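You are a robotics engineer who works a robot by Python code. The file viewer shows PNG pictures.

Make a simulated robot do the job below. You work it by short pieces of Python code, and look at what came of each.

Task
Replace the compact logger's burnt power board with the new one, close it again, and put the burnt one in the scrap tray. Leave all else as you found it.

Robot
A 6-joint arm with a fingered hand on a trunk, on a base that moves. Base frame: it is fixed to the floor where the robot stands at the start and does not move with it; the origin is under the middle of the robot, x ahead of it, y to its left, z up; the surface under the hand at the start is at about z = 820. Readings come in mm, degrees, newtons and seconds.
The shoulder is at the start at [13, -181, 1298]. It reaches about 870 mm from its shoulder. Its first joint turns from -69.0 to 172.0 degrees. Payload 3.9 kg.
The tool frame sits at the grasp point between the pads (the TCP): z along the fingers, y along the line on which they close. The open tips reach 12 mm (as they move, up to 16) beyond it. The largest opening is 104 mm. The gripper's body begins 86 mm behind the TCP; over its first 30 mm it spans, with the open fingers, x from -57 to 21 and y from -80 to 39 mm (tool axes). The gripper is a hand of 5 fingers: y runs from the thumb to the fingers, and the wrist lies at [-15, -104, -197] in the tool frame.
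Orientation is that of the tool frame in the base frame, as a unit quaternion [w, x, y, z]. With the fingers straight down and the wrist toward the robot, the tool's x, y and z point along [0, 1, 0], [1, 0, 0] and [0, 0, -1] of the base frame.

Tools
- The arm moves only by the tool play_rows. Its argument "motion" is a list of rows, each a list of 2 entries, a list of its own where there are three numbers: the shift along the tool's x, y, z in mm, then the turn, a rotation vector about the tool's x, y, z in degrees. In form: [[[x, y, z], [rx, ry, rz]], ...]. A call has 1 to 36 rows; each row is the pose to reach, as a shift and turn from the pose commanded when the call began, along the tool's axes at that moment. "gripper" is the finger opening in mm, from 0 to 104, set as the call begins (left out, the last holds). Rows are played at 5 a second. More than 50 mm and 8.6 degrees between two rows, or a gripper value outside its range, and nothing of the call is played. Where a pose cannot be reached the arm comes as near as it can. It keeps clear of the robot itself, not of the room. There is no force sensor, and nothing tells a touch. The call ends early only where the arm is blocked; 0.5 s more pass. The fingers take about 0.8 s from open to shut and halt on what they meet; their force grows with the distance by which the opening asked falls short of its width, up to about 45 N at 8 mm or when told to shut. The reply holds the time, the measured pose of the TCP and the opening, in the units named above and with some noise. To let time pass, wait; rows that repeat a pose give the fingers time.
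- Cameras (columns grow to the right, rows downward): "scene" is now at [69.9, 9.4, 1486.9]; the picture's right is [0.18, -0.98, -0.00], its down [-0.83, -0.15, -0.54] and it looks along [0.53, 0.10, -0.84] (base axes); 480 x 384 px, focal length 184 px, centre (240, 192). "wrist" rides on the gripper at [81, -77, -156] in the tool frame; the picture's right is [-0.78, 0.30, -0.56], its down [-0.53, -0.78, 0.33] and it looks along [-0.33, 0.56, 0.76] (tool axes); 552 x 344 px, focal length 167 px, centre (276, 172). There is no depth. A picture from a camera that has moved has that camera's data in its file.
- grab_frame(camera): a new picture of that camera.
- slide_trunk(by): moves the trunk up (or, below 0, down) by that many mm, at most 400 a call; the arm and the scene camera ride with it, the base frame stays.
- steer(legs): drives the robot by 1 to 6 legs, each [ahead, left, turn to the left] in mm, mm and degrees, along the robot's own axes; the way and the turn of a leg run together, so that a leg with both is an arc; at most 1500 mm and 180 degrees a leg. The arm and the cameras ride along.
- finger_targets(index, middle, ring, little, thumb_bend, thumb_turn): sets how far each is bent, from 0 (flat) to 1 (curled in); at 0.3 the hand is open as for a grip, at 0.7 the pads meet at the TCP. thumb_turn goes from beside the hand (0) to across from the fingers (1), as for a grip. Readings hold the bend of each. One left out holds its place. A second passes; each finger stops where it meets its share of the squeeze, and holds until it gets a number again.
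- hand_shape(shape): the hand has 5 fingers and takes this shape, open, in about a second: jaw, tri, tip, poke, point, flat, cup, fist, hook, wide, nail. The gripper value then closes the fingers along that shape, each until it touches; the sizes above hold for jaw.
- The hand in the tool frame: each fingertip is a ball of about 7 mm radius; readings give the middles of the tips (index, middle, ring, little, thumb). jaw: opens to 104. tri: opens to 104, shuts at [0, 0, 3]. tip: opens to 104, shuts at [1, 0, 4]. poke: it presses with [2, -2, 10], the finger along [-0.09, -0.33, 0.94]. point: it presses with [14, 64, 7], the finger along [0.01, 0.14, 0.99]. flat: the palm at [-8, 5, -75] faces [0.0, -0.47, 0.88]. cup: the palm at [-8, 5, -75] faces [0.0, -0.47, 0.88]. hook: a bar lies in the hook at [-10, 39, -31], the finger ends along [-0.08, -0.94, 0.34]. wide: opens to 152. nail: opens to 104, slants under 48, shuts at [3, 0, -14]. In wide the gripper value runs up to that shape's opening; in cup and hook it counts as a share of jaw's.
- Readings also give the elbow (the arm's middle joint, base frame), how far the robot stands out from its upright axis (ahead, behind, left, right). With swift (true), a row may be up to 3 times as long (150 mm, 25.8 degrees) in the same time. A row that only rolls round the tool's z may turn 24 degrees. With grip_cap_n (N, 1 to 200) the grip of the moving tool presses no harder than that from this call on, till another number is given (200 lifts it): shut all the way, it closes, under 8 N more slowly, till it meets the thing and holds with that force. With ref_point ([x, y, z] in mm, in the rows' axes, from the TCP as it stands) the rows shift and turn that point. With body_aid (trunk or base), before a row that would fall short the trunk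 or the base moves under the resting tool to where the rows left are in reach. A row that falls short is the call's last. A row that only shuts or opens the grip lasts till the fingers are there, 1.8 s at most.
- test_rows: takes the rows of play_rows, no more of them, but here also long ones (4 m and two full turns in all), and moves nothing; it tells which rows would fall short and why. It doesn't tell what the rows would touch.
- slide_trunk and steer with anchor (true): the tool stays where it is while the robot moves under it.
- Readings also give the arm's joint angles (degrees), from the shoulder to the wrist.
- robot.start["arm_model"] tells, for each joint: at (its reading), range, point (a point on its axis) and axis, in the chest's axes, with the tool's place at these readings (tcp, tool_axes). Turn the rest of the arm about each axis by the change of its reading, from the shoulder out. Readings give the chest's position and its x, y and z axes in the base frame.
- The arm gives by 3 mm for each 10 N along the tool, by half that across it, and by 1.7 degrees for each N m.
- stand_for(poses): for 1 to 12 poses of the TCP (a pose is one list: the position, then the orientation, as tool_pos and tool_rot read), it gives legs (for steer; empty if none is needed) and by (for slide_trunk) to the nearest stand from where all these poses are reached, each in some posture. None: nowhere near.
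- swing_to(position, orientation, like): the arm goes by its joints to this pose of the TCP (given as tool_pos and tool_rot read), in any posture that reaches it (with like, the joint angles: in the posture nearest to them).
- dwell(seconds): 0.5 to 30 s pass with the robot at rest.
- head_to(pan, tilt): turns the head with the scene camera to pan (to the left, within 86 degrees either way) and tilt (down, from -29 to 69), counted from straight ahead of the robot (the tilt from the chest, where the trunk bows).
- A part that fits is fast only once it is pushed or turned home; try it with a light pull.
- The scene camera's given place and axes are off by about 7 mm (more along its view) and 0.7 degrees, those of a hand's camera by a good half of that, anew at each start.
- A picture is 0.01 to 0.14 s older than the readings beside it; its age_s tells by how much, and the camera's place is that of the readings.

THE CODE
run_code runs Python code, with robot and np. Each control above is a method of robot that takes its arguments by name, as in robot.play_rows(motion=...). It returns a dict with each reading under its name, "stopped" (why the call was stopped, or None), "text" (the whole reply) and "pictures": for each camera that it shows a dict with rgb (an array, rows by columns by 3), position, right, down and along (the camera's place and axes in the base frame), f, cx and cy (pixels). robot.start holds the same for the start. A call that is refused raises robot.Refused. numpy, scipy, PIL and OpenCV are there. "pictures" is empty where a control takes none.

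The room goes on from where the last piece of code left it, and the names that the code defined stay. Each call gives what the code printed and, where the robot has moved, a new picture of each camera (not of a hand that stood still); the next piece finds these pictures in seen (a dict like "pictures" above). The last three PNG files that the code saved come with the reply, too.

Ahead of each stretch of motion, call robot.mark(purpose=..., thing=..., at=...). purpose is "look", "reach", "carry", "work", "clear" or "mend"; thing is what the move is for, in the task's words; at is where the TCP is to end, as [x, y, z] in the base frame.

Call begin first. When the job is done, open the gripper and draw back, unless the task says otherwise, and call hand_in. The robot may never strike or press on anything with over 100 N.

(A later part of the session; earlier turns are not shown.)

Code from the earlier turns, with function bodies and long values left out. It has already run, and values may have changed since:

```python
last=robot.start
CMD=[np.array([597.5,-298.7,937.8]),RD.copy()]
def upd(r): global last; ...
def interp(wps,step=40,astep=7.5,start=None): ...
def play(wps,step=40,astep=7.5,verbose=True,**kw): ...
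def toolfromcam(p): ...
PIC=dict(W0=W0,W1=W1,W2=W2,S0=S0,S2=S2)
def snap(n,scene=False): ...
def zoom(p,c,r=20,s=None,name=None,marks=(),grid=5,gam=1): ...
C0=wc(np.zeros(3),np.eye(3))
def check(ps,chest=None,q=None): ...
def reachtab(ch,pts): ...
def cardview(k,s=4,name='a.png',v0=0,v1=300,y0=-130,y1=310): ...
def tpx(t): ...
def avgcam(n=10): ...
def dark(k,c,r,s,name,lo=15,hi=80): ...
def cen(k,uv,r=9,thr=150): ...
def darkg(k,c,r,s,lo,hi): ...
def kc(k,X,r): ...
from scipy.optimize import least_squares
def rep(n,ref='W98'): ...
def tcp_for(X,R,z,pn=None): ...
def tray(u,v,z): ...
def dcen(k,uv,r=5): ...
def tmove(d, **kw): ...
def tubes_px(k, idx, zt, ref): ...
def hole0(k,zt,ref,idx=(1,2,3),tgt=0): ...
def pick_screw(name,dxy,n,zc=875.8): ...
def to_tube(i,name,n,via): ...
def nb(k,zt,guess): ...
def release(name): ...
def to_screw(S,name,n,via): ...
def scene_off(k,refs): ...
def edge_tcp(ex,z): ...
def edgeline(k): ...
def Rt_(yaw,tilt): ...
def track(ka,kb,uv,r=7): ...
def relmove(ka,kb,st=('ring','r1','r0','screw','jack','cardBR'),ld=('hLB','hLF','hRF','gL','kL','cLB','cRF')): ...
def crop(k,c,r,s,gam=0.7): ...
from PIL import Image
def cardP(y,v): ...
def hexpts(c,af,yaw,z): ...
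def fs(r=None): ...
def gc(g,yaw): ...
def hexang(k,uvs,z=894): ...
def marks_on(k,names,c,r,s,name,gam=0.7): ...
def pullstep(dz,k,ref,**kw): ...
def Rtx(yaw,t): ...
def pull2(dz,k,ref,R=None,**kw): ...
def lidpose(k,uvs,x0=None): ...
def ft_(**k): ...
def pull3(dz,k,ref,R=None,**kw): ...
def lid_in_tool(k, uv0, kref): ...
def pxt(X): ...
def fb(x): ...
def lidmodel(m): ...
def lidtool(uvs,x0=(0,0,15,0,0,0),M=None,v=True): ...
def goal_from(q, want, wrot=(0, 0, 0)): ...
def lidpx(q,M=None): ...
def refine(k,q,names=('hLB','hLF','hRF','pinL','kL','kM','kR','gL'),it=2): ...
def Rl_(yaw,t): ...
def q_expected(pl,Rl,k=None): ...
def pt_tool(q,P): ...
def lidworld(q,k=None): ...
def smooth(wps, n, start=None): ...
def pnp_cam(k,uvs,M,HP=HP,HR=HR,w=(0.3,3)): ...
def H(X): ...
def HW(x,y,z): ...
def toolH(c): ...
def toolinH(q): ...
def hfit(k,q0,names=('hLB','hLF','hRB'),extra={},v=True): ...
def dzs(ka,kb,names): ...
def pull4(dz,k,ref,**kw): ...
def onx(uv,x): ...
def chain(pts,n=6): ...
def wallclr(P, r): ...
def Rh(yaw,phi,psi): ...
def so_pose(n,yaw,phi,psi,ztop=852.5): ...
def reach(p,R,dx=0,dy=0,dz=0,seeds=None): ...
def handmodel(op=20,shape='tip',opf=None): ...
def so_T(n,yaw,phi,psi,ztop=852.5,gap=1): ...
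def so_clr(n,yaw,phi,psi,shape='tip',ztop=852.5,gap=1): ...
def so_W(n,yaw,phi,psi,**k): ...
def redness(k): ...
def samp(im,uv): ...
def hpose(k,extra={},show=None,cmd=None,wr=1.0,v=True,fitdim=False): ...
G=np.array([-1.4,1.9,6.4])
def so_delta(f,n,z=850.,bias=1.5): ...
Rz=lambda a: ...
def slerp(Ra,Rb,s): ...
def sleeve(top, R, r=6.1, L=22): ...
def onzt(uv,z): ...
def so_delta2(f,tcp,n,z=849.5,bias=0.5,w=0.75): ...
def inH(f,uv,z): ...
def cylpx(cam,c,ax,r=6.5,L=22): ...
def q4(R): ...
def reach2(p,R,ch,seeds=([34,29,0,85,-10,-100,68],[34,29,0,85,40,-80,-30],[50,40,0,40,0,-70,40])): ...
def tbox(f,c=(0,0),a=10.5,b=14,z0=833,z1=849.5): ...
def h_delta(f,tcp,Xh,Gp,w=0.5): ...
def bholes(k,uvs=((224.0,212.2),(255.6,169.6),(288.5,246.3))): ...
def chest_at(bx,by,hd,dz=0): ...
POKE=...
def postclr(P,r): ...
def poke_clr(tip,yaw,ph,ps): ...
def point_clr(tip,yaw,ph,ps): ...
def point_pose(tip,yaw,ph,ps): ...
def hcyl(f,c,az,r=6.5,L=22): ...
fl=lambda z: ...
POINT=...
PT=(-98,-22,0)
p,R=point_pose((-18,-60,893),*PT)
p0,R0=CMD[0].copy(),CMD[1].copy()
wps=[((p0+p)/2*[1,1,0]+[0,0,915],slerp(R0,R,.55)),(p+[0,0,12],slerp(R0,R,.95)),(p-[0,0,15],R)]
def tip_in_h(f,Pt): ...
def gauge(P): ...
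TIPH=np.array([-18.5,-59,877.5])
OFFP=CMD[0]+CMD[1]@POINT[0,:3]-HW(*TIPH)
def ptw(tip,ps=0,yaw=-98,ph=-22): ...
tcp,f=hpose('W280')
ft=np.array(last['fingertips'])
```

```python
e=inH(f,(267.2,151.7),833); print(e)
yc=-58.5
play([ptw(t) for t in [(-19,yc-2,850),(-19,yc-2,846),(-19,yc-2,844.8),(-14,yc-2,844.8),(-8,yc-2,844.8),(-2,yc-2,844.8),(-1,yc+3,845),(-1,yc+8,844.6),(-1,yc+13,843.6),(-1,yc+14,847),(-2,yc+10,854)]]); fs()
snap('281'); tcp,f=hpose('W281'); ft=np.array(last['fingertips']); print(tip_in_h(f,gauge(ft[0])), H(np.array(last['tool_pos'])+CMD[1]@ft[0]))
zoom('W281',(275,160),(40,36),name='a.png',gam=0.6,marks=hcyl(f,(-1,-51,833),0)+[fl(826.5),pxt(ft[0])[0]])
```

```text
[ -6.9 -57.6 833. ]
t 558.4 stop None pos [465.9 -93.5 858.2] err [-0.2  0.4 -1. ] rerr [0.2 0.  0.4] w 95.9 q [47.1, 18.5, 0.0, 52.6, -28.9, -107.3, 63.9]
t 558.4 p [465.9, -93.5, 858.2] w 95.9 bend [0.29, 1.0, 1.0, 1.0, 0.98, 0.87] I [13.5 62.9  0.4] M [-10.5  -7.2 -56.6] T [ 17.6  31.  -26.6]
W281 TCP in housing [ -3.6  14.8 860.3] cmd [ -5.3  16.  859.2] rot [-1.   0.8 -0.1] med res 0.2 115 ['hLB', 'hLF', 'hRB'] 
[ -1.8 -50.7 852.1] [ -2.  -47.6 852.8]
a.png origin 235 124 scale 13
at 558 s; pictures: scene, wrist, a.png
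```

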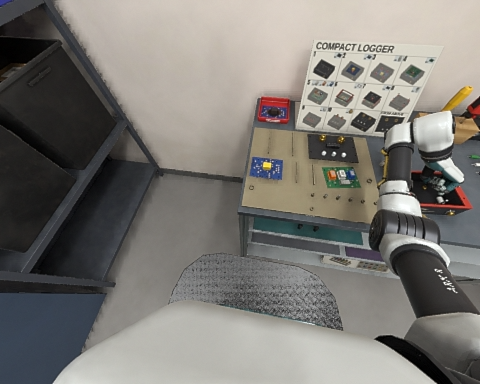

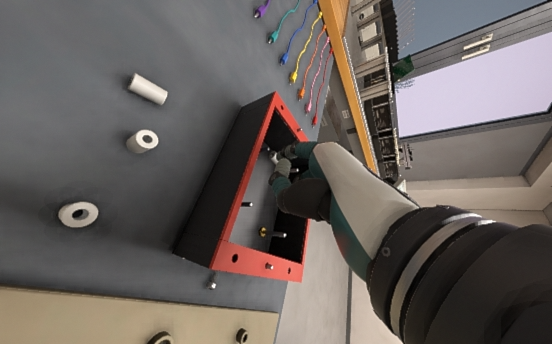

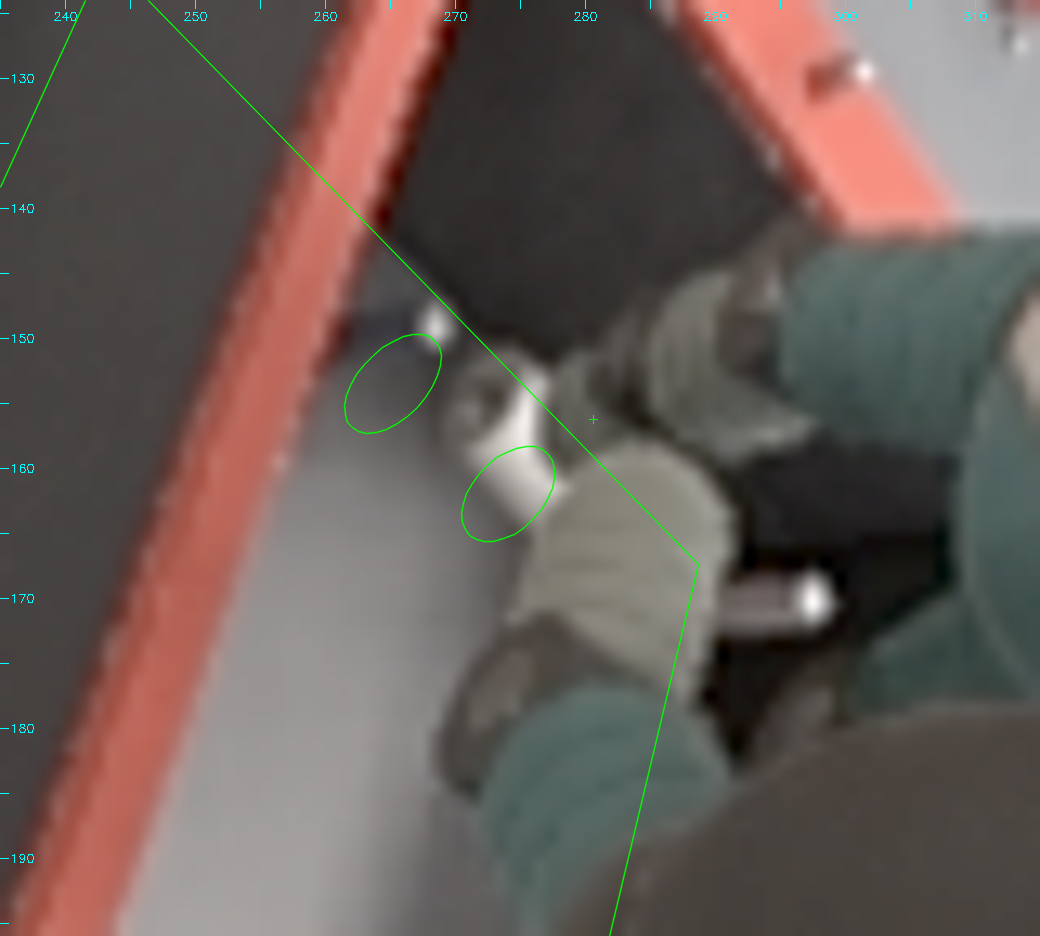

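```python
e=inH(f,(271.8,154.8),833); print(e)
xc=e[0]-11; yc=e[1]
st=[(xc,-62.5,851),(xc,-62.5,846),(xc,-62.5,844.6)]
for s in (5,10,15,20,24):
    relp=-62.5+s-(yc+s/2); st.append((xc,-62.5+s,833+np.sqrt(13.5**2-relp**2)-1.0))
st+=[(xc,-37.5,849),(xc,-42,854)]
print(np.round(st,1).tolist())
play([ptw(t) for t in st]); fs()
snap('282'); tcp,f=hpose('W282'); ft=np.array(last['fingertips']); print(tip_in_h(f,gauge(ft[0])), H(np.array(last['tool_pos'])+CMD[1]@ft[0]))
zoom('W282',(275,160),(40,36),name='a.png',gam=0.6,marks=hcyl(f,(xc,yc+12,833),0)+[fl(826.5),pxt(ft[0])[0]])
```

```text
[ -3.2 -57.9 833. ]
[[-14.2, -62.5, 851.0], [-14.2, -62.5, 846.0], [-14.2, -62.5, 844.6], [-14.2, -57.5, 845.3], [-14.2, -52.5, 845.5], [-14.2, -47.5, 845.2], [-14.2, -42.5, 844.4], [-14.2, -38.5, 843.3], [-14.2, -37.5, 849.0], [-14.2, -42.0, 854.0]]
t 560.7 stop None pos [452.  -88.1 857.3] err [-1.4  0.3 -1.9] rerr [0.2 0.  0.3] w 95.9 q [43.6, 18.8, 0.0, 58.7, -28.2, -110.2, 63.2]
t 560.7 p [452.0, -88.1, 857.3] w 95.9 bend [0.29, 1.0, 1.0, 1.0, 0.98, 0.87] I [13.5 62.9  0.4] M [-10.5  -7.2 -56.6] T [ 17.6  31.  -26.6]
W282 TCP in housing [-17.   21.6 860.1] cmd [-17.5  22.5 859.2] rot [-1.   0.8 -0.1] med res 0.21 120 ['hLB', 'hLF', 'hRB'] 
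[-15.1 -43.9 851.9] [-15.4 -41.1 851.9]
a.png origin 235 124 scale 13
at 561 s; pictures: scene, wrist, a.png
```

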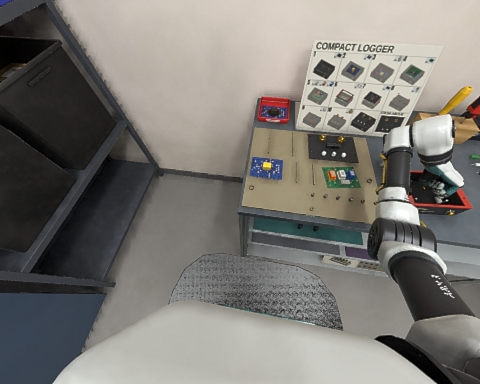

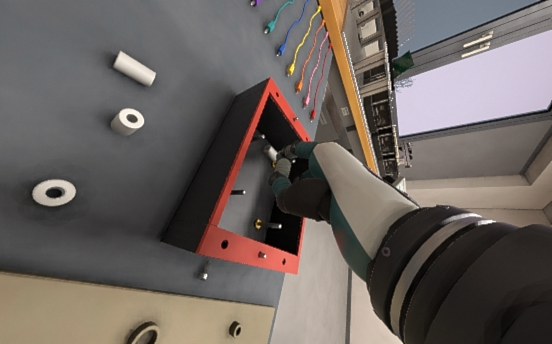

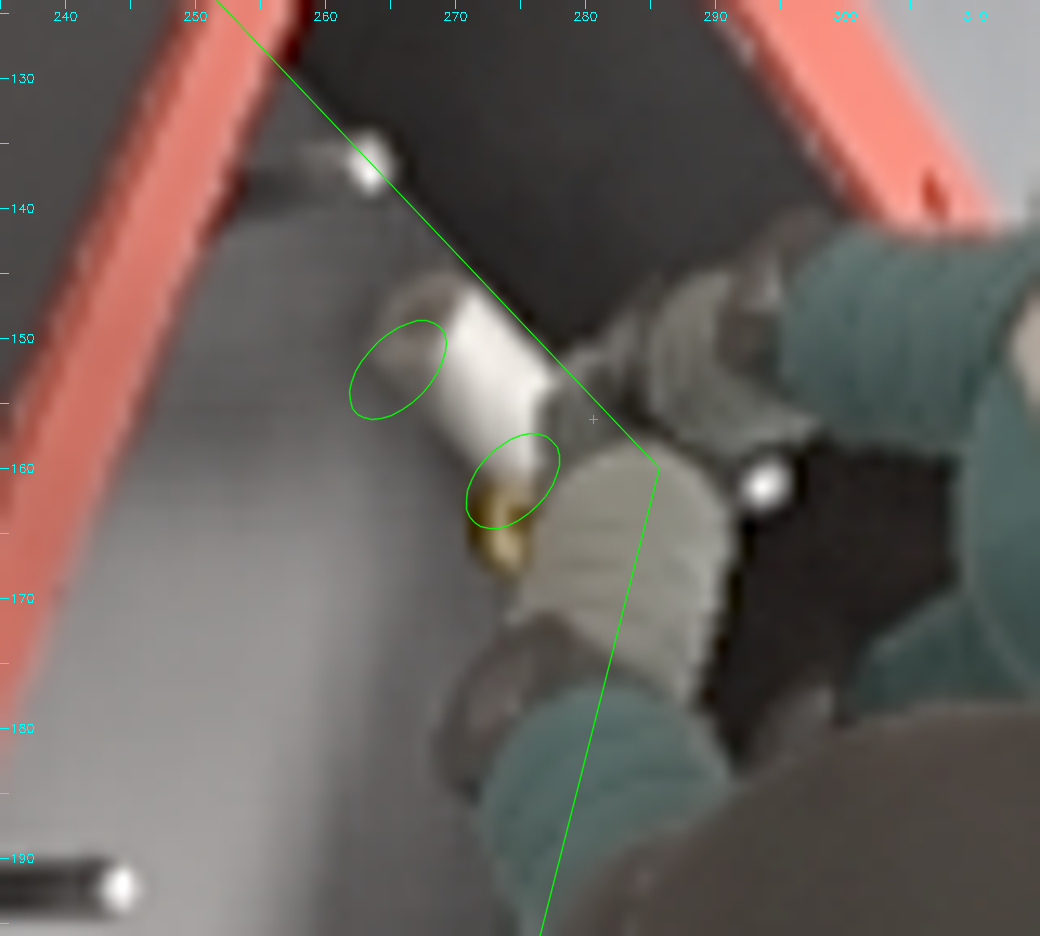

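```python
e=inH(f,(267.3,149.6),833); print(e); xc=e[0]-11
st=[((xc,-56,853),0),((xc,-63,849),0),((xc,-63.3,844),0),((xc,-62.5,841.5),0),((xc,-60,839),0),((xc,-56,837.3),1),((xc,-50,837),3),((xc,-43,837),6),((xc,-36,837),8),((xc,-30,837),10)]
print([point_clr(np.array(t)-[0,0,2],-98,-22,ps) for t,ps in st]); print(check([ptw(t,ps) for t,ps in st]))
play([ptw(t,ps) for t,ps in st]); fs()
snap('283'); tcp,f=hpose('W283'); ft=np.array(last['fingertips']); print(tip_in_h(f,gauge(ft[0])), H(np.array(last['tool_pos'])+CMD[1]@ft[0]))
zoom('W283',(275,160),(40,36),name='a.png',gam=0.6,marks=hcyl(f,(xc,-17,833),0)+[fl(826.5),pxt(ft[0])[0]])
```

```text
[ -4.7 -52.  833. ]
[9.6, 2.6, 2.3, 3.1, 5.6, 9.6, 10.1, 9.7, 11.8, 13.3]
(0.0, 2.6, [45, 21, 58, -17, -112, 62], (30, 'logger', 13))
t 563.0 stop None pos [451.8 -79.  854. ] err [ 0.9 -0.6  0.7] rerr [0.  0.  0.2] w 95.9 q [44.8, 21.2, 0.0, 59.2, -17.4, -113.2, 61.9]
t 563.0 p [451.8, -79.0, 854.0] w 95.9 bend [0.29, 1.0, 1.0, 1.0, 0.98, 0.87] I [13.5 62.9  0.4] M [-10.5  -7.2 -56.6] T [ 17.6  31.  -26.6]
W283 TCP in housing [-18.1  29.9 855.1] cmd [-19.3  32.7 853.3] rot [-0.4  0.4 -0.2] med res 0.24 123 ['hLB', 'hLF', 'hRB', 'hRF'] 
[-15.9 -33.5 836.4] [-14.6 -30.2 837.7]
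a.png origin 235 124 scale 13
at 563 s; pictures: scene, wrist, a.png
```

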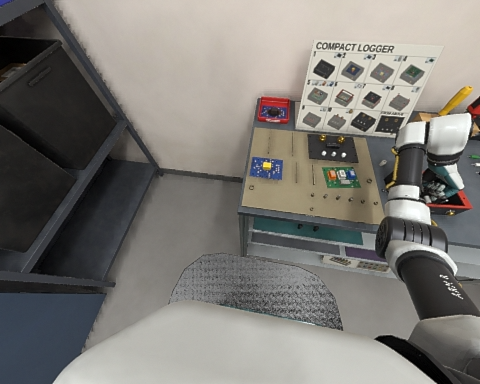

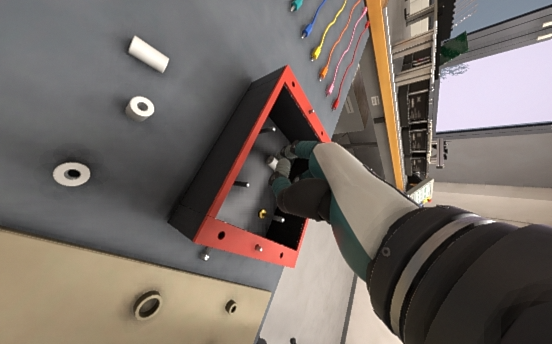

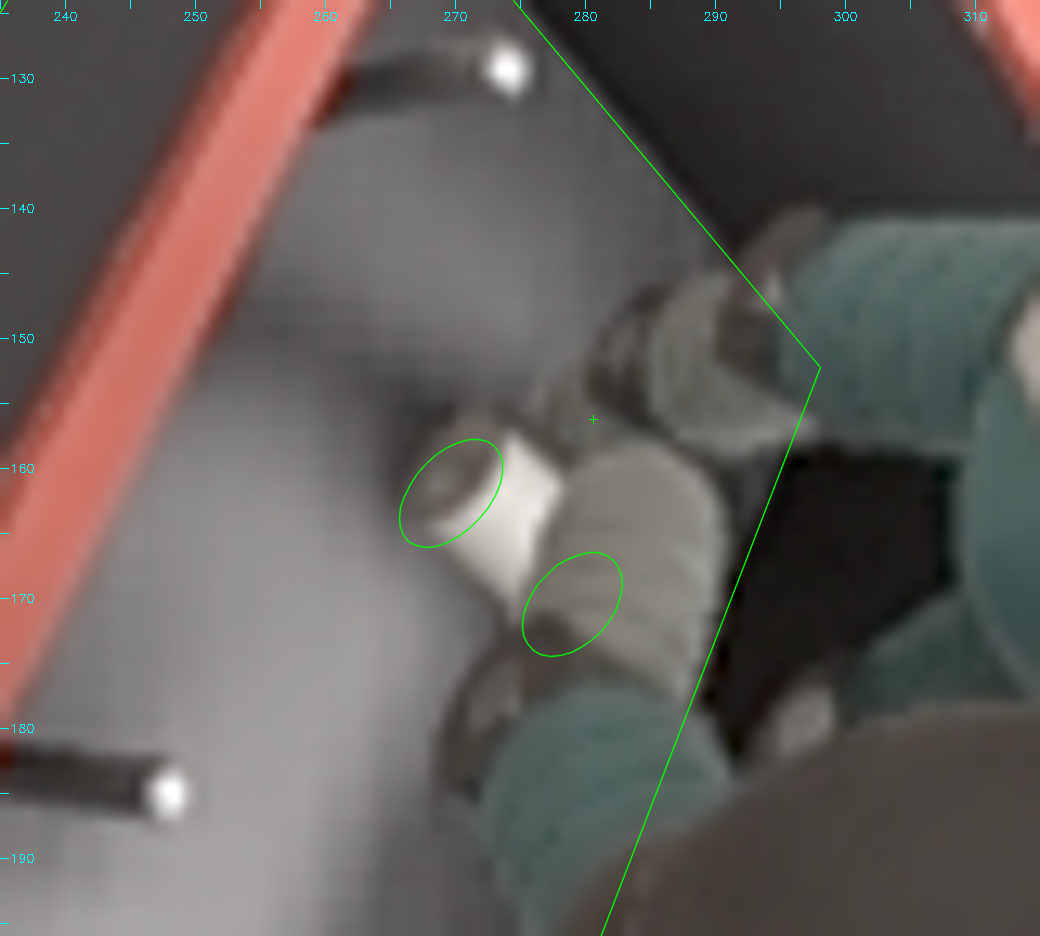

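```python
st=[((-18,-31.5,836.5),10),((-20.5,-31,836.5),10),((-17,-26,836.5),10),((-13,-21,836.5),10),((-9,-16,836.5),10),((-5,-11,836.5),10),((-6,-15,840),9),((-8,-20,852),7),((-8,-22,868),3),((-8,-22,885),0),((-8,-22,897),-3)]
print([point_clr(np.array(t)-[0,0,1],-95,-24,ps) for t,ps in st]); print(check([ptw(t,ps,-95,-24) for t,ps in st]))
play([ptw(t,ps,-95,-24) for t,ps in st]); fs()
snap('284'); tcp,f=hpose('W284')
zoom('W284',(255,175),(40,36),name='a.png',gam=0.6,marks=hcyl(f,(0,0,833),0)+[fl(826.5)])
```

```text
[10.8, 8.4, 11.7, 13.9, 9.0, 4.7, 7.8, 17.7, 26.5, 32.4, 39.9]
(0.0, 1.3, [45, 16, 62, -35, -114, 58], (39, 'logger', 13))
t 565.6 stop None pos [453.2 -68.6 900.2] err [-1.6 -0.2  1. ] rerr [0.3 0.  0. ] w 95.9 q [44.4, 16.3, 0.0, 64.1, -35.3, -114.6, 57.0]
t 565.6 p [453.2, -68.6, 900.2] w 95.9 bend [0.29, 1.0, 1.0, 1.0, 0.98, 0.87] I [13.5 62.9  0.4] M [-10.5  -7.2 -56.6] T [ 17.6  31.  -26.6]
W284 TCP in housing [-15.5  41.3 899.9] cmd [-14.6  42.3 899.2] rot [-0.6  0.4 -0.1] med res 0.2 123 ['hLB', 'hLF', 'hRB'] 
a.png origin 215 139 scale 13
at 566 s; pictures: scene, wrist, a.png
```

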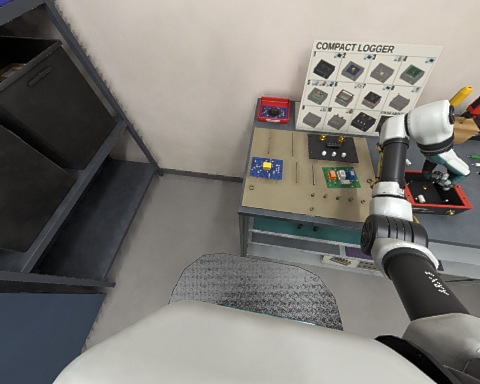

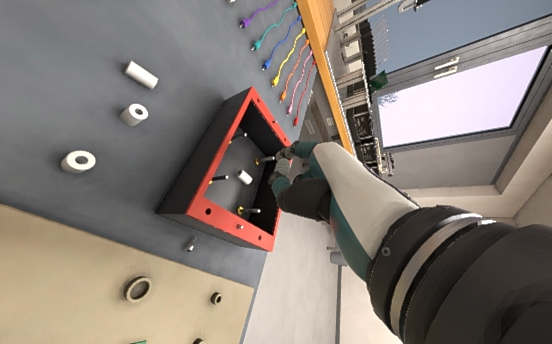

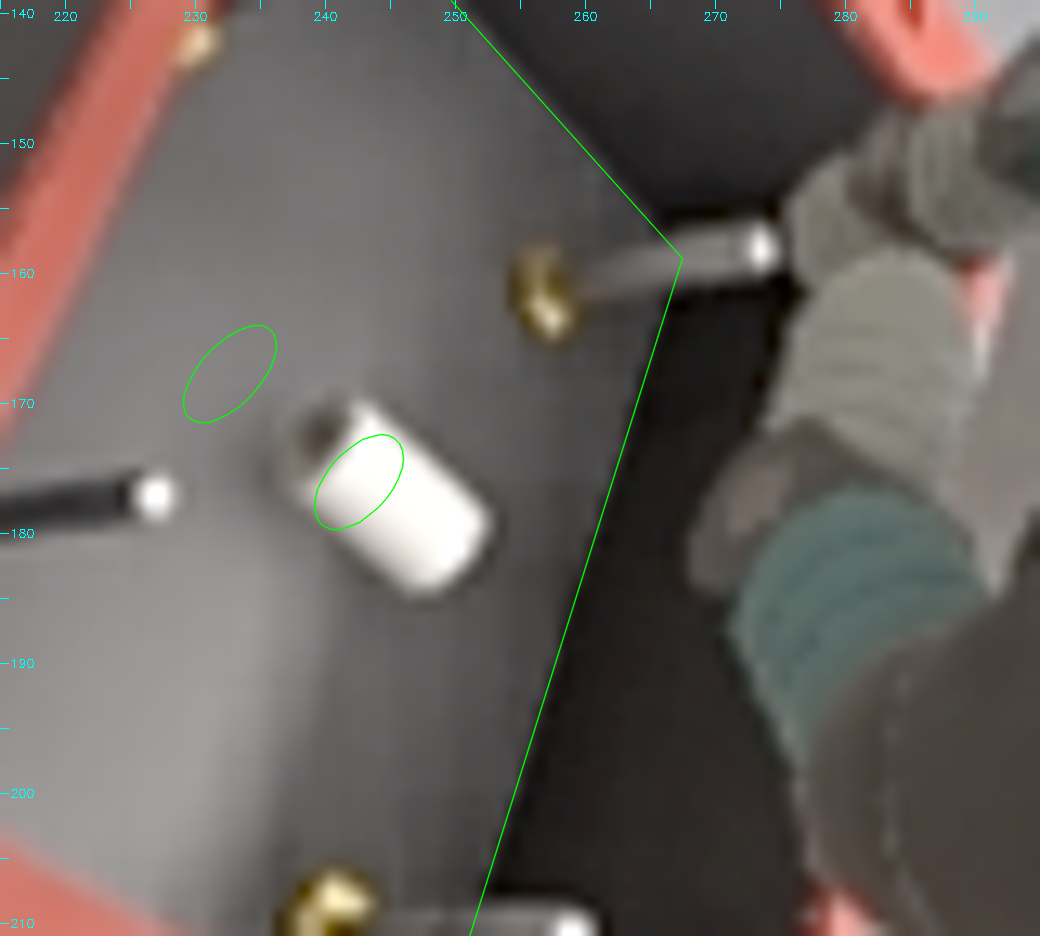

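```python
e1=inH(f,(239.3,173.3),833); e2=inH(f,(249.2,181.2),833); print(e1,e2)
SC=(e1+e2)/2
out=[]
for yaw in range(-110,-19,10):
    for ph in range(-45,-9,5):
        for ps in range(-10,26,5):
            c=min(point_clr(np.array([x,SC[1],835.]),yaw,ph,ps) for x in (-37,-18))
            if c>2:
                e,m,q,cl=reach2(*ptw((-37,SC[1],836),ps,yaw,ph),(np.array(last['chest position']),np.array(last['chest axes']).T))
                if e<1: out.append((yaw,ph,ps,c,m,cl[0]))
print(out)
```

```text
[ -3.5   0.  833. ] [-27.1  -0.5 833. ]
[(-110, -40, 20, 4.0, 3, 37), (-110, -40, 25, 8.3, 4, 40), (-100, -45, 15, 3.9, 1, 29), (-100, -45, 20, 4.9, 1, 33), (-100, -45, 25, 7.1, 2, 36)]
at 566 s; pictures: none, as the robot has not moved
```

```python
RS=Rz(4.6)@Rh(-89,-22,-2)
Mh=handmodel(22,'tip'); P=(Mh[:,:3]-[0.3,0.3,3.5])@Rh(-89,-22,-2).T+[SC[0],SC[1],834]; print(wallclr(P,Mh[:,3]).min(),postclr(P,Mh[:,3]))
tg=HW(SC[0],SC[1],834)-RS@np.array([0.3,0.3,3.5])
print(check(interp([(tg+[0,0,62],RS),(tg,RS)])))
robot.mark(purpose='mend',thing='standoff that fell into the housing',at=[float(v) for v in tg])
upd(robot.hand_shape(shape='tip')); fs()
play(smooth([(tg+[0,0,62],RS),(tg+[0,0,52],RS)],7),gripper=22,grip_cap_n=200); fs()
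snap('285'); tcp,f=hpose('W285')
zoom('W285',(255,200),(40,36),name='a.png',gam=0.6,marks=hcyl(f,(SC[0],SC[1],833),0)+[fl(826.5)])
```

```text
15.80237695143638 15.044246247130323
(0.0, 4.6, [41, 20, 57, -29, -100, 59], (23, 'logger', 13))
t 566.5 p [452.8, -68.3, 900.5] w 99.2 bend [0.3, 0.94, 0.96, 0.97, 0.33, 0.96] I [ 0.8 59.   1.2] M [ -9.1  -4.4 -47.3] T [  1.  -57.4   3.2]
t 568.6 stop None pos [ 457.3 -111.1  887.8] err [-1.2 -0.7 -1.5] rerr [0.1 0.2 0.4] w 20.5 q [42.7, 20.9, 0.0, 64.1, -29.3, -107.1, 53.5]
t 568.6 p [457.3, -111.1, 887.8] w 20.5 bend [0.61, 0.93, 0.95, 0.96, 0.63, 1.0] I [ 0.2 18.3  4.1] M [ -9.5  -4.3 -47. ] T [  0.  -18.8   3.1]
W285 TCP in housing [-15.5  -1.  889.4] cmd [-14.3   0.2 889.3] rot [-0.3  0.  -0.3] med res 0.26 131 ['hLB', 'hLF', 'hRB'] 
a.png origin 215 164 scale 13
at 569 s; pictures: scene, wrist, a.png
```

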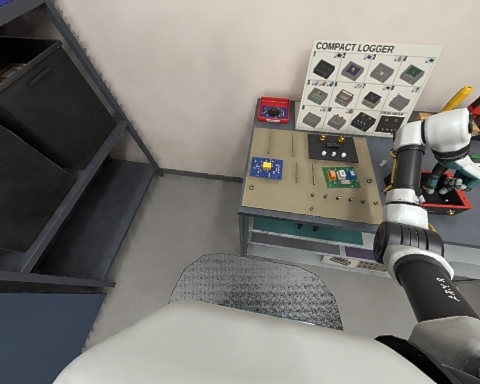

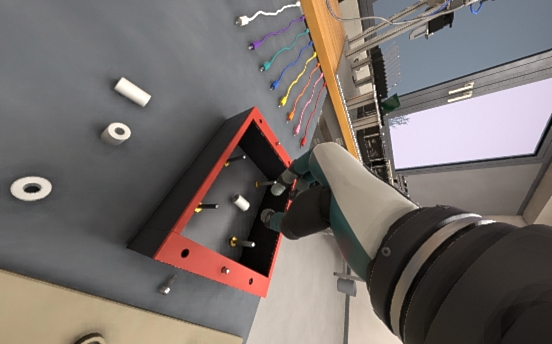

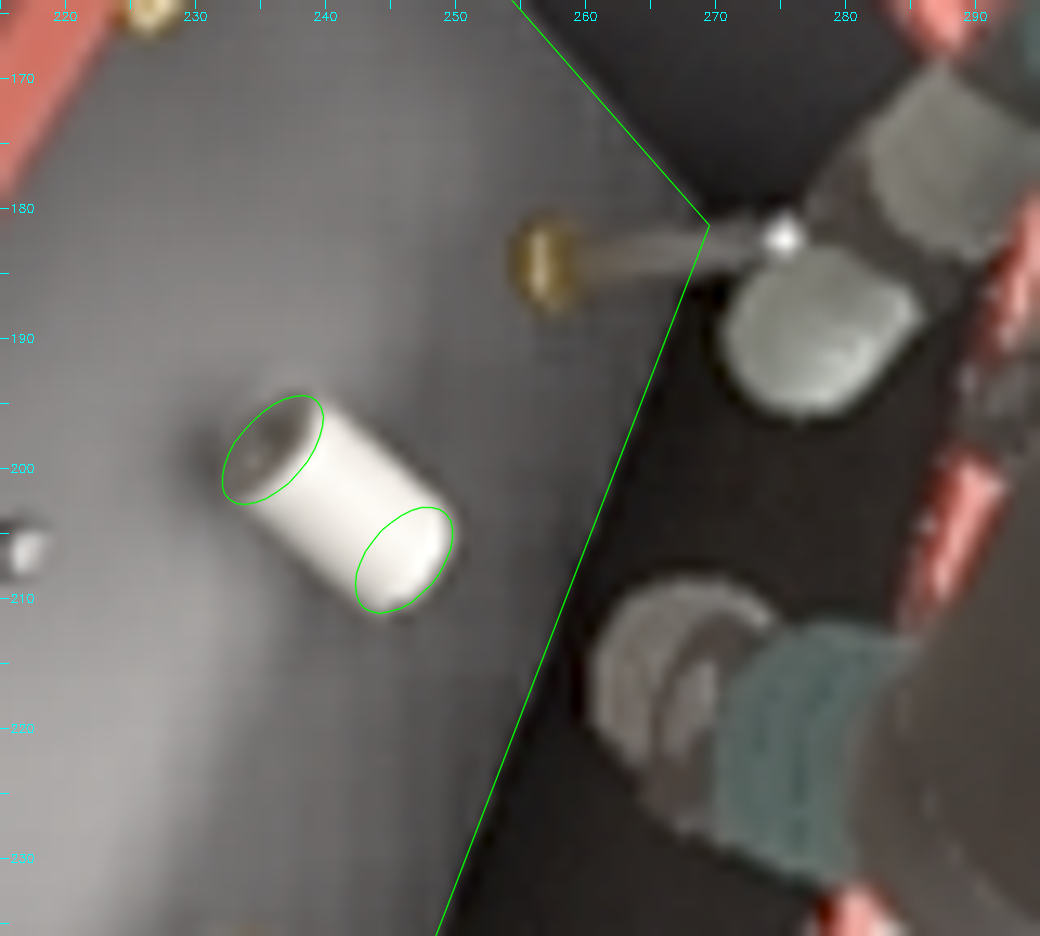

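```python
d=h_delta(f,tcp,(SC[0],SC[1],835.5),G,w=0.3); print(d); tgt=CMD[0]+d
play(smooth([(tgt+[0,0,25],CMD[1]),(tgt,CMD[1])],7)); fs()
snap('286'); tcp,f=hpose('W286'); print(h_delta(f,tcp,(SC[0],SC[1],833),G,w=0))
ft=np.array(last['fingertips']); print([np.round(H(np.array(last['tool_pos'])+CMD[1]@ft[i]),1) for i in (0,4)])
zoom('W286',(272,203),(25,25),name='a.png',gam=0.6,marks=hcyl(f,(SC[0],SC[1],833),0)+[pxt(G)[0],pxt(f(np.array([SC[0],SC[1],833-879])))[0]])
```

```text
[  3.61   2.82 -48.59]
t 570.3 stop None pos [ 462.  -107.8  840.9] err [-0.1 -0.3  0.1] rerr [0.1 0.3 0.4] w 21.3 q [41.3, 19.3, 0.0, 58.0, -29.4, -101.2, 58.4]
t 570.3 p [462.0, -107.8, 840.9] w 21.3 bend [0.61, 0.93, 0.95, 0.96, 0.62, 1.0] I [ 0.2 18.3  4.1] M [ -9.5  -4.3 -47. ] T [ -0.5 -19.3   2.3]
W286 TCP in housing [ -8.6   2.1 842.3] cmd [-10.4   2.7 840.8] rot [-1.   0.7 -0. ] med res 0.21 113 ['hLB', 'hLF', 'hRB'] 
[-3.13 -0.58 -3.79]
[array([-11.6, -16. , 837.7]), array([-12.2,  21.6, 838.3])]
a.png origin 247 178 scale 20
at 570 s; pictures: scene, wrist, a.png
```

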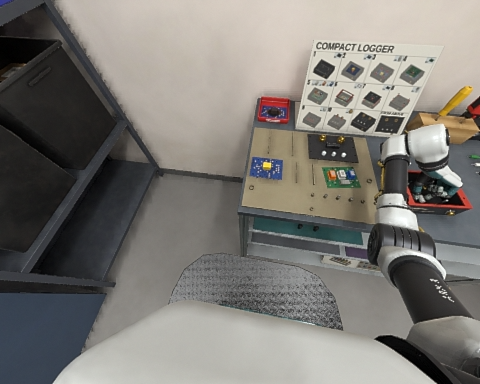

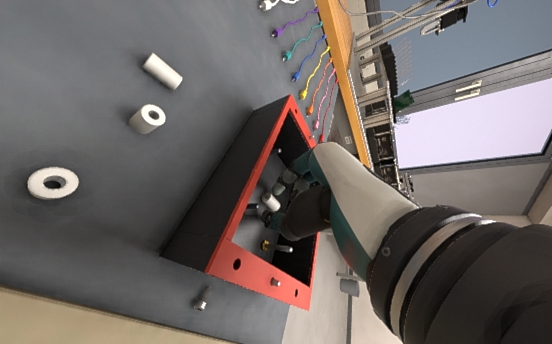

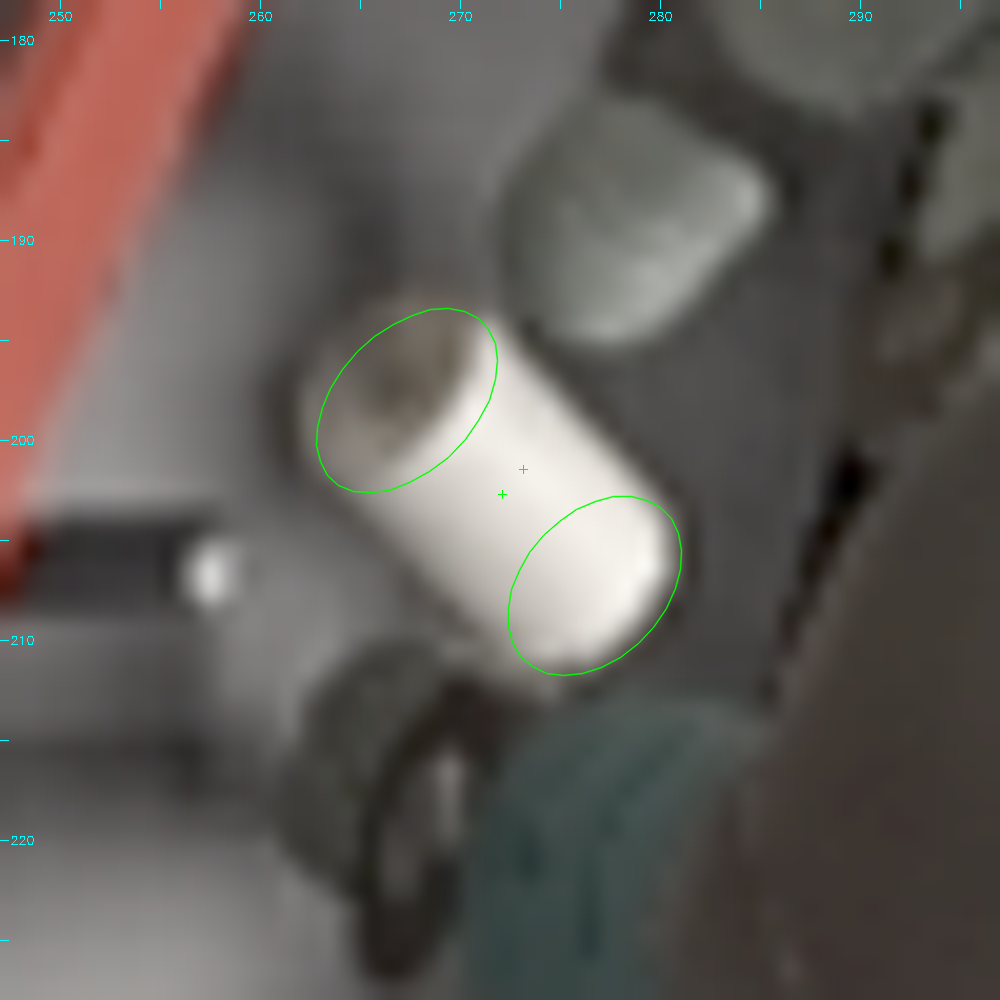

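```python
t0=tcp.copy()
play([(CMD[0]+[-1.5,-0.5,-2.5],CMD[1]),(CMD[0]+[-1.5,-0.5,-4],CMD[1])]); fs()
snap('287'); tcp,f=hpose('W287'); print(tcp-t0,h_delta(f,tcp,(SC[0],SC[1],833),G,w=0))
ft=np.array(last['fingertips']); print([np.round(H(np.array(last['tool_pos'])+CMD[1]@ft[i]),1) for i in (0,4)])
zoom('W287',(272,203),(25,25),name='a.png',gam=0.6,marks=hcyl(f,(SC[0],SC[1],833.5),0,r=7)+[pxt(G)[0],pxt(f(np.array([SC[0],SC[1],833.5-879])))[0]])
```

```text
t 570.8 stop None pos [ 460.1 -106.9  839.7] err [-0.5  1.1  2.9] rerr [0.  0.  0.4] w 21.5 q [40.9, 19.4, 0.0, 58.3, -29.2, -101.1, 58.6]
t 570.8 p [460.1, -106.9, 839.7] w 21.5 bend [0.61, 0.93, 0.95, 0.96, 0.62, 1.0] I [ 0.2 18.3  4.1] M [ -9.5  -4.3 -47. ] T [ -0.5 -19.3   2.3]
W287 TCP in housing [-10.7   1.5 840.7] cmd [-12.    2.3 836.8] rot [-0.8  0.8 -0.1] med res 0.22 113 ['hLB', 'hLF', 'hRB'] 
[-2.1  -0.57 -1.54] [-1.08  0.21 -2.3 ]
[array([-13.4, -14.9, 836.5]), array([-14. ,  22.7, 837.1])]
a.png origin 247 178 scale 20
at 571 s; pictures: scene, wrist, a.png
```

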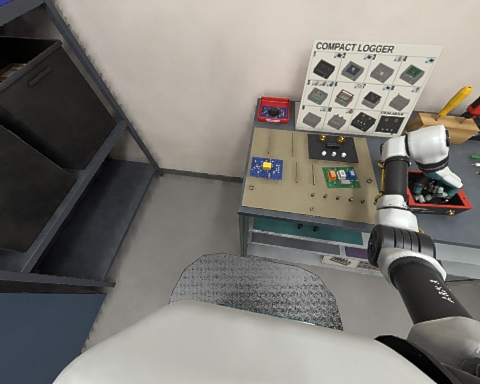

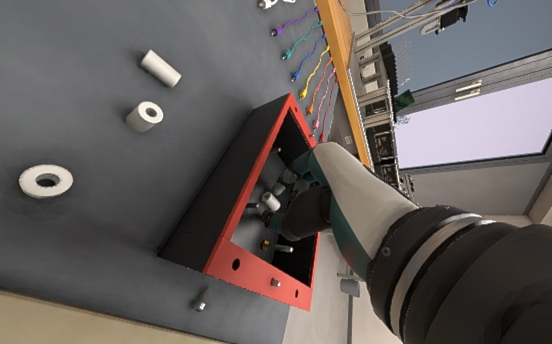

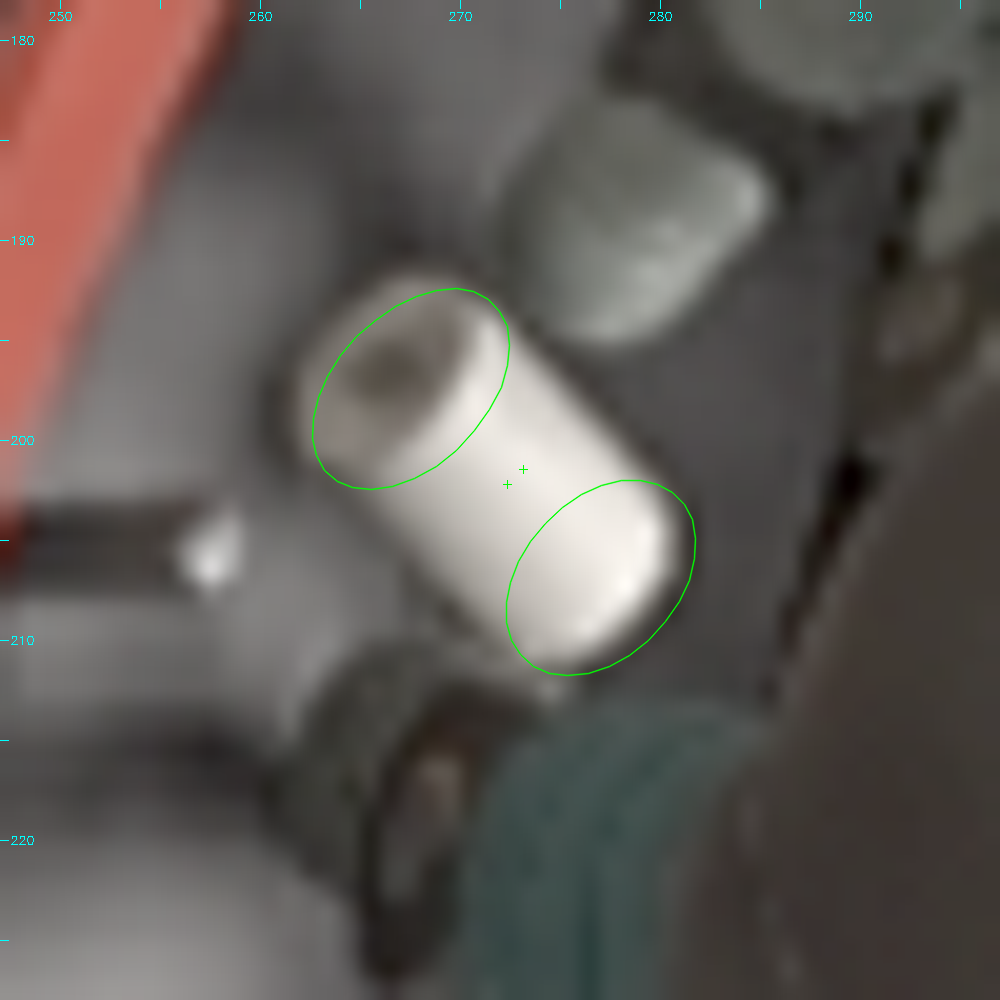

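```python
snap('288'); tcp,f=hpose('W288'); print(tcp-t0,h_delta(f,tcp,(SC[0],SC[1],833),G,w=0)); print(toolfromcam(PIC['W288'])[0],toolfromcam(PIC['W287'])[0],toolfromcam(PIC['W286'])[0])
```

```text
W288 TCP in housing [-10.7   1.5 840.7] cmd [-12.    2.3 836.8] rot [-0.8  0.8 -0.1] med res 0.22 113 ['hLB', 'hLF', 'hRB'] 
[-2.1  -0.57 -1.53] [-1.08  0.21 -2.3 ]
[ 460.67 -109.41  839.69] [ 460.67 -109.41  839.69] [ 461.61 -108.36  840.64]
at 571 s; pictures: none, as the robot has not moved
```

```python
play([(CMD[0]+[0,0,2.2],CMD[1])],gripper=0,grip_cap_n=2.5); fs()
snap('289'); tcp,f=hpose('W289'); a=zoom('W289',(272,203),(16,16),s=16,gam=0.6)
ft=np.array(last['fingertips'])
if ft[0,1]-ft[4,1]>20:
    play([(CMD[0]+[0,0,z],CMD[1]) for z in (3,7)]); fs()
    snap('290'); tcp,f=hpose('W290'); b=zoom('W290',(272,203),(16,16),s=16,gam=0.6)
    Image.fromarray(np.hstack([a,b])).save('a.png')
else: Image.fromarray(a).save('a.png')
```

```text
t 571.4 stop None pos [ 460.1 -106.9  839.6] err [-0.5  1.1  0.6] rerr [0.1 0.1 0.3] w 6.7 q [41.0, 19.4, 0.0, 58.2, -29.1, -101.2, 58.5]
t 571.4 p [460.1, -106.9, 839.6] w 6.7 bend [0.65, 0.93, 0.95, 0.96, 0.67, 1.0] I [ 0.8 12.1  5.1] M [ -9.5  -4.3 -47. ] T [ -0.5 -12.8   2.8]
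W289 TCP in housing [-10.4   1.5 840.4] cmd [-12.    2.3 839. ] rot [-0.9  0.8 -0.1] med res 0.22 114 ['hLB', 'hLF', 'hRB'] 
t 572.4 stop None pos [ 459.7 -107.6  845.3] err [-0.9  0.4 -0.7] rerr [0.1 0.1 0.3] w 9.4 q [41.2, 19.5, 0.0, 59.1, -29.3, -102.0, 57.9]
t 572.4 p [459.7, -107.6, 845.3] w 9.4 bend [0.7, 0.96, 0.98, 0.99, 0.66, 1.0] I [2.4 7.3 2.6] M [ -9.3  -4.  -52.5] T [ 0.1 -9.3  2.4]
W290 TCP in housing [ -9.8   2.  847. ] cmd [-12.    2.3 846. ] rot [-0.9  0.8 -0.1] med res 0.24 115 ['hLB', 'hLF', 'hRB']
at 573 s; pictures: scene, wrist, a.png
```

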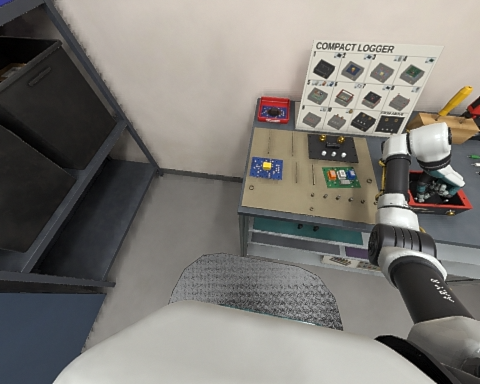

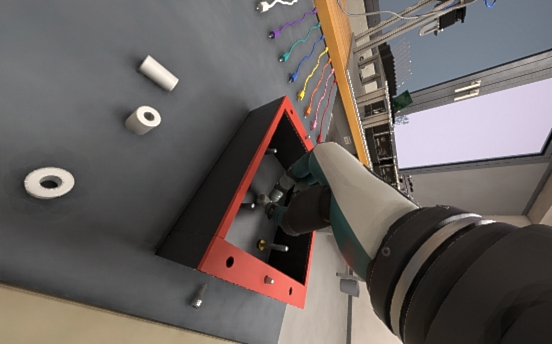

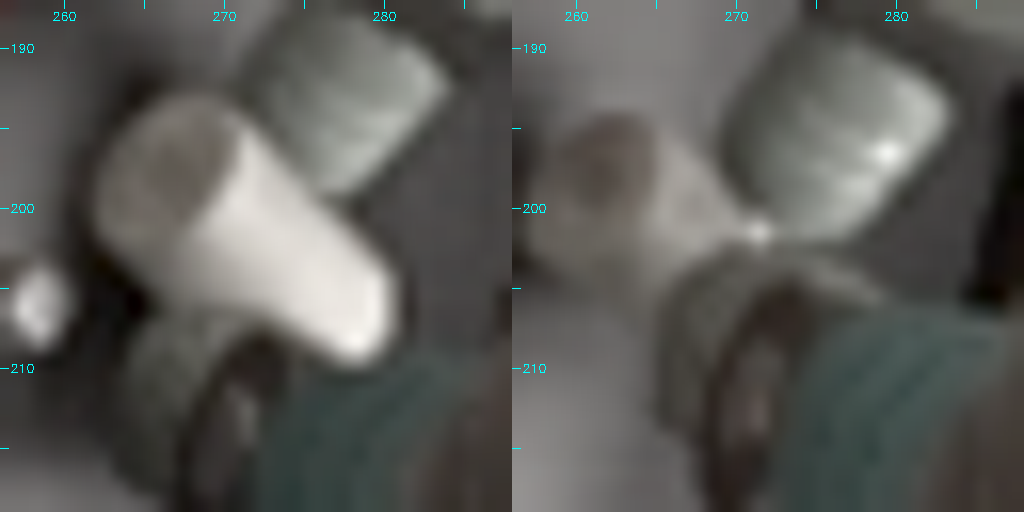

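```python
snap('291'); tcp,f=hpose('W291')
e1=inH(f,(261.6,198.6),833); print(e1)
zoom('W291',(268,203),(20,20),name='a.png',gam=0.6,marks=hcyl(f,(e1[0]-11,e1[1],833),0))
Mh=handmodel(0,'tip')
for ph in (-22,-26,-30,-34):
    o=[]
    for x in (-38,-14):
        P=(Mh[:,:3]-[0.3,0.3,3.5])@Rh(-89,ph,-2).T+[x,0,836.5]; o+=[wallclr(P,Mh[:,3]).min(),postclr(P,Mh[:,3])]
    print(ph,np.round(o,1))
CHN=lambda:(np.array(last['chest position']),np.array(last['chest axes']).T)
sd=([0,40,0,100,60,-50,-60],[-20,30,0,110,90,-40,-120],[10,20,0,110,-60,50,0],[34,29,0,85,40,-80,-30])
for P in [(440,300,842),(440,230,842),(440,20,842),(421,241,850),(450,-270,835)]:
    print(P,[(yaw,)+reach2(P,Rh(yaw,-76,0),CHN(),sd)[:3] for yaw in (45,60,75)])
```

```text
W291 TCP in housing [ -9.7   2.  847.3] cmd [-12.    2.3 846. ] rot [-1.   0.9 -0. ] med res 0.24 115 ['hLB', 'hLF', 'hRB'] 
[ -1.8   2.6 833. ]
a.png origin 248 183 scale 25
-22 [-1.   7.1 20.4 15.1]
-26 [ 1.9  7.9 20.1 12. ]
-30 [ 4.9  8.9 19.7  8.9]
-34 [ 7.9 10.  16.   5.3]
(440, 300, 842) [(45, 9, 0, [-19, -23, 104, -128, 0, 25]), (60, 0, 16, [-18, -7, 112, -143, 16, 54]), (75, 0, 24, [-16, 1, 109, -114, 25, 31])]
(440, 230, 842) [(45, 12, 3, [-17, -20, 104, -79, -3, -22]), (60, 0, 5, [-17, -18, 126, 22, -31, -120]), (75, 0, 16, [-17, 1, 128, 42, -36, -121])]
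(440, 20, 842) [(45, 0, 42, [-19, 30, 102, -60, -12, 10]), (60, 5, 37, [-21, 36, 107, -8, -1, -41]), (75, 0, 44, [-22, 46, 96, -20, 21, -23])]
(421, 241, 850) [(45, 12, 1, [-21, -22, 108, -88, -1, -14]), (60, 0, 2, [-20, 13, 121, -162, 19, 92]), (75, 0, 13, [-21, -2, 131, 41, -38, -123])]
(450, -270, 835) [(45, 0, 56, [-3, 51, 58, 1, 24, -30]), (60, 0, 26, [14, 50, 28, -27, 57, -18]), (75, 27, 1, [33, 51, 3, -46, 79, -23])]
at 573 s; pictures: a.png
```

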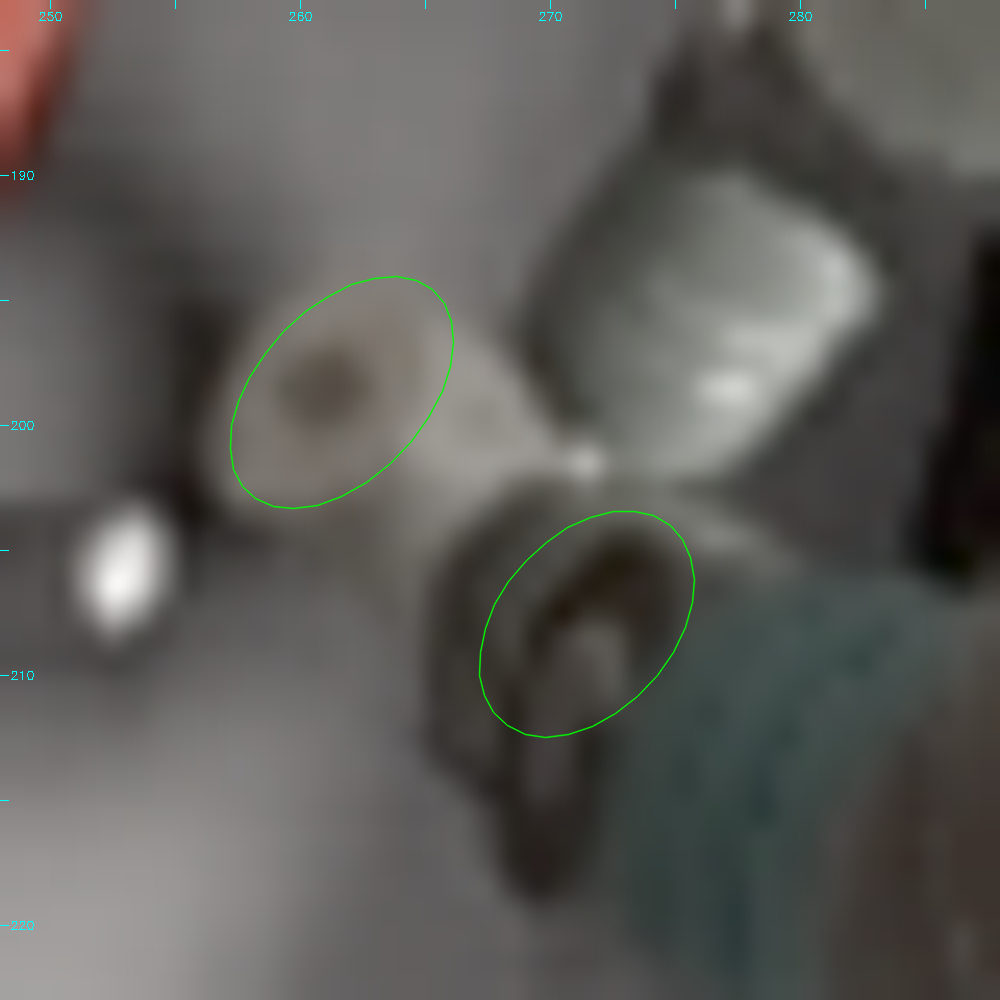

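```python
def tipw(X,ph,yaw=-89,ps=-2):
    R=Rz(4.6)@Rh(yaw,ph,ps); return (HW(*X)-R@np.array([0.8,-1.2,3.7])+[0.6,-0.6,0],R)
st=[((-17,4,849),-23),((-27,4,849),-26),((-35.5,4,845),-28),((-36,4,839.5),-28),((-34,4,837.7),-28),((-28,4,837.7),-28),((-21,4,837.7),-28),((-15,4,837.7),-28),((-19,4,841),-27),((-19,4,856),-24),((-12,4,878),-18),((-4,4,897),-10),((2,4,903),-4)]
print(check([tipw(*s) for s in st]))
play([tipw(*s) for s in st]); fs()
snap('292'); tcp,f=hpose('W292')
zoom('W292',(250,200),(30,30),name='a.png',gam=0.6,marks=hcyl(f,(4,2,833),0))
```

```text
(0.0, 9.5, [36, 25, 80, -18, -104, 64], (23, 'logger', 13))
t 576.1 stop None pos [ 474.3 -106.5  904.4] err [-0.2  0.5 -2.4] rerr [-0.2  0.1 -0. ] w 0.0 q [35.9, 24.9, 0.0, 80.8, -18.0, -105.0, 63.8]
t 576.1 p [474.3, -106.5, 904.4] w 0.0 bend [0.69, 0.96, 0.98, 0.99, 0.71, 1.0] I [2.5 4.5 4.8] M [ -9.5  -3.  -51.9] T [-0.1 -7.3  3.2]
W292 TCP in housing [  1.3   1.1 906.6] cmd [  2.    2.3 906.8] rot [-0.5  0.6  0.1] med res 0.21 120 ['hLB', 'hLF', 'hRB'] 
a.png origin 220 170 scale 16
at 576 s; pictures: scene, wrist, a.png
```

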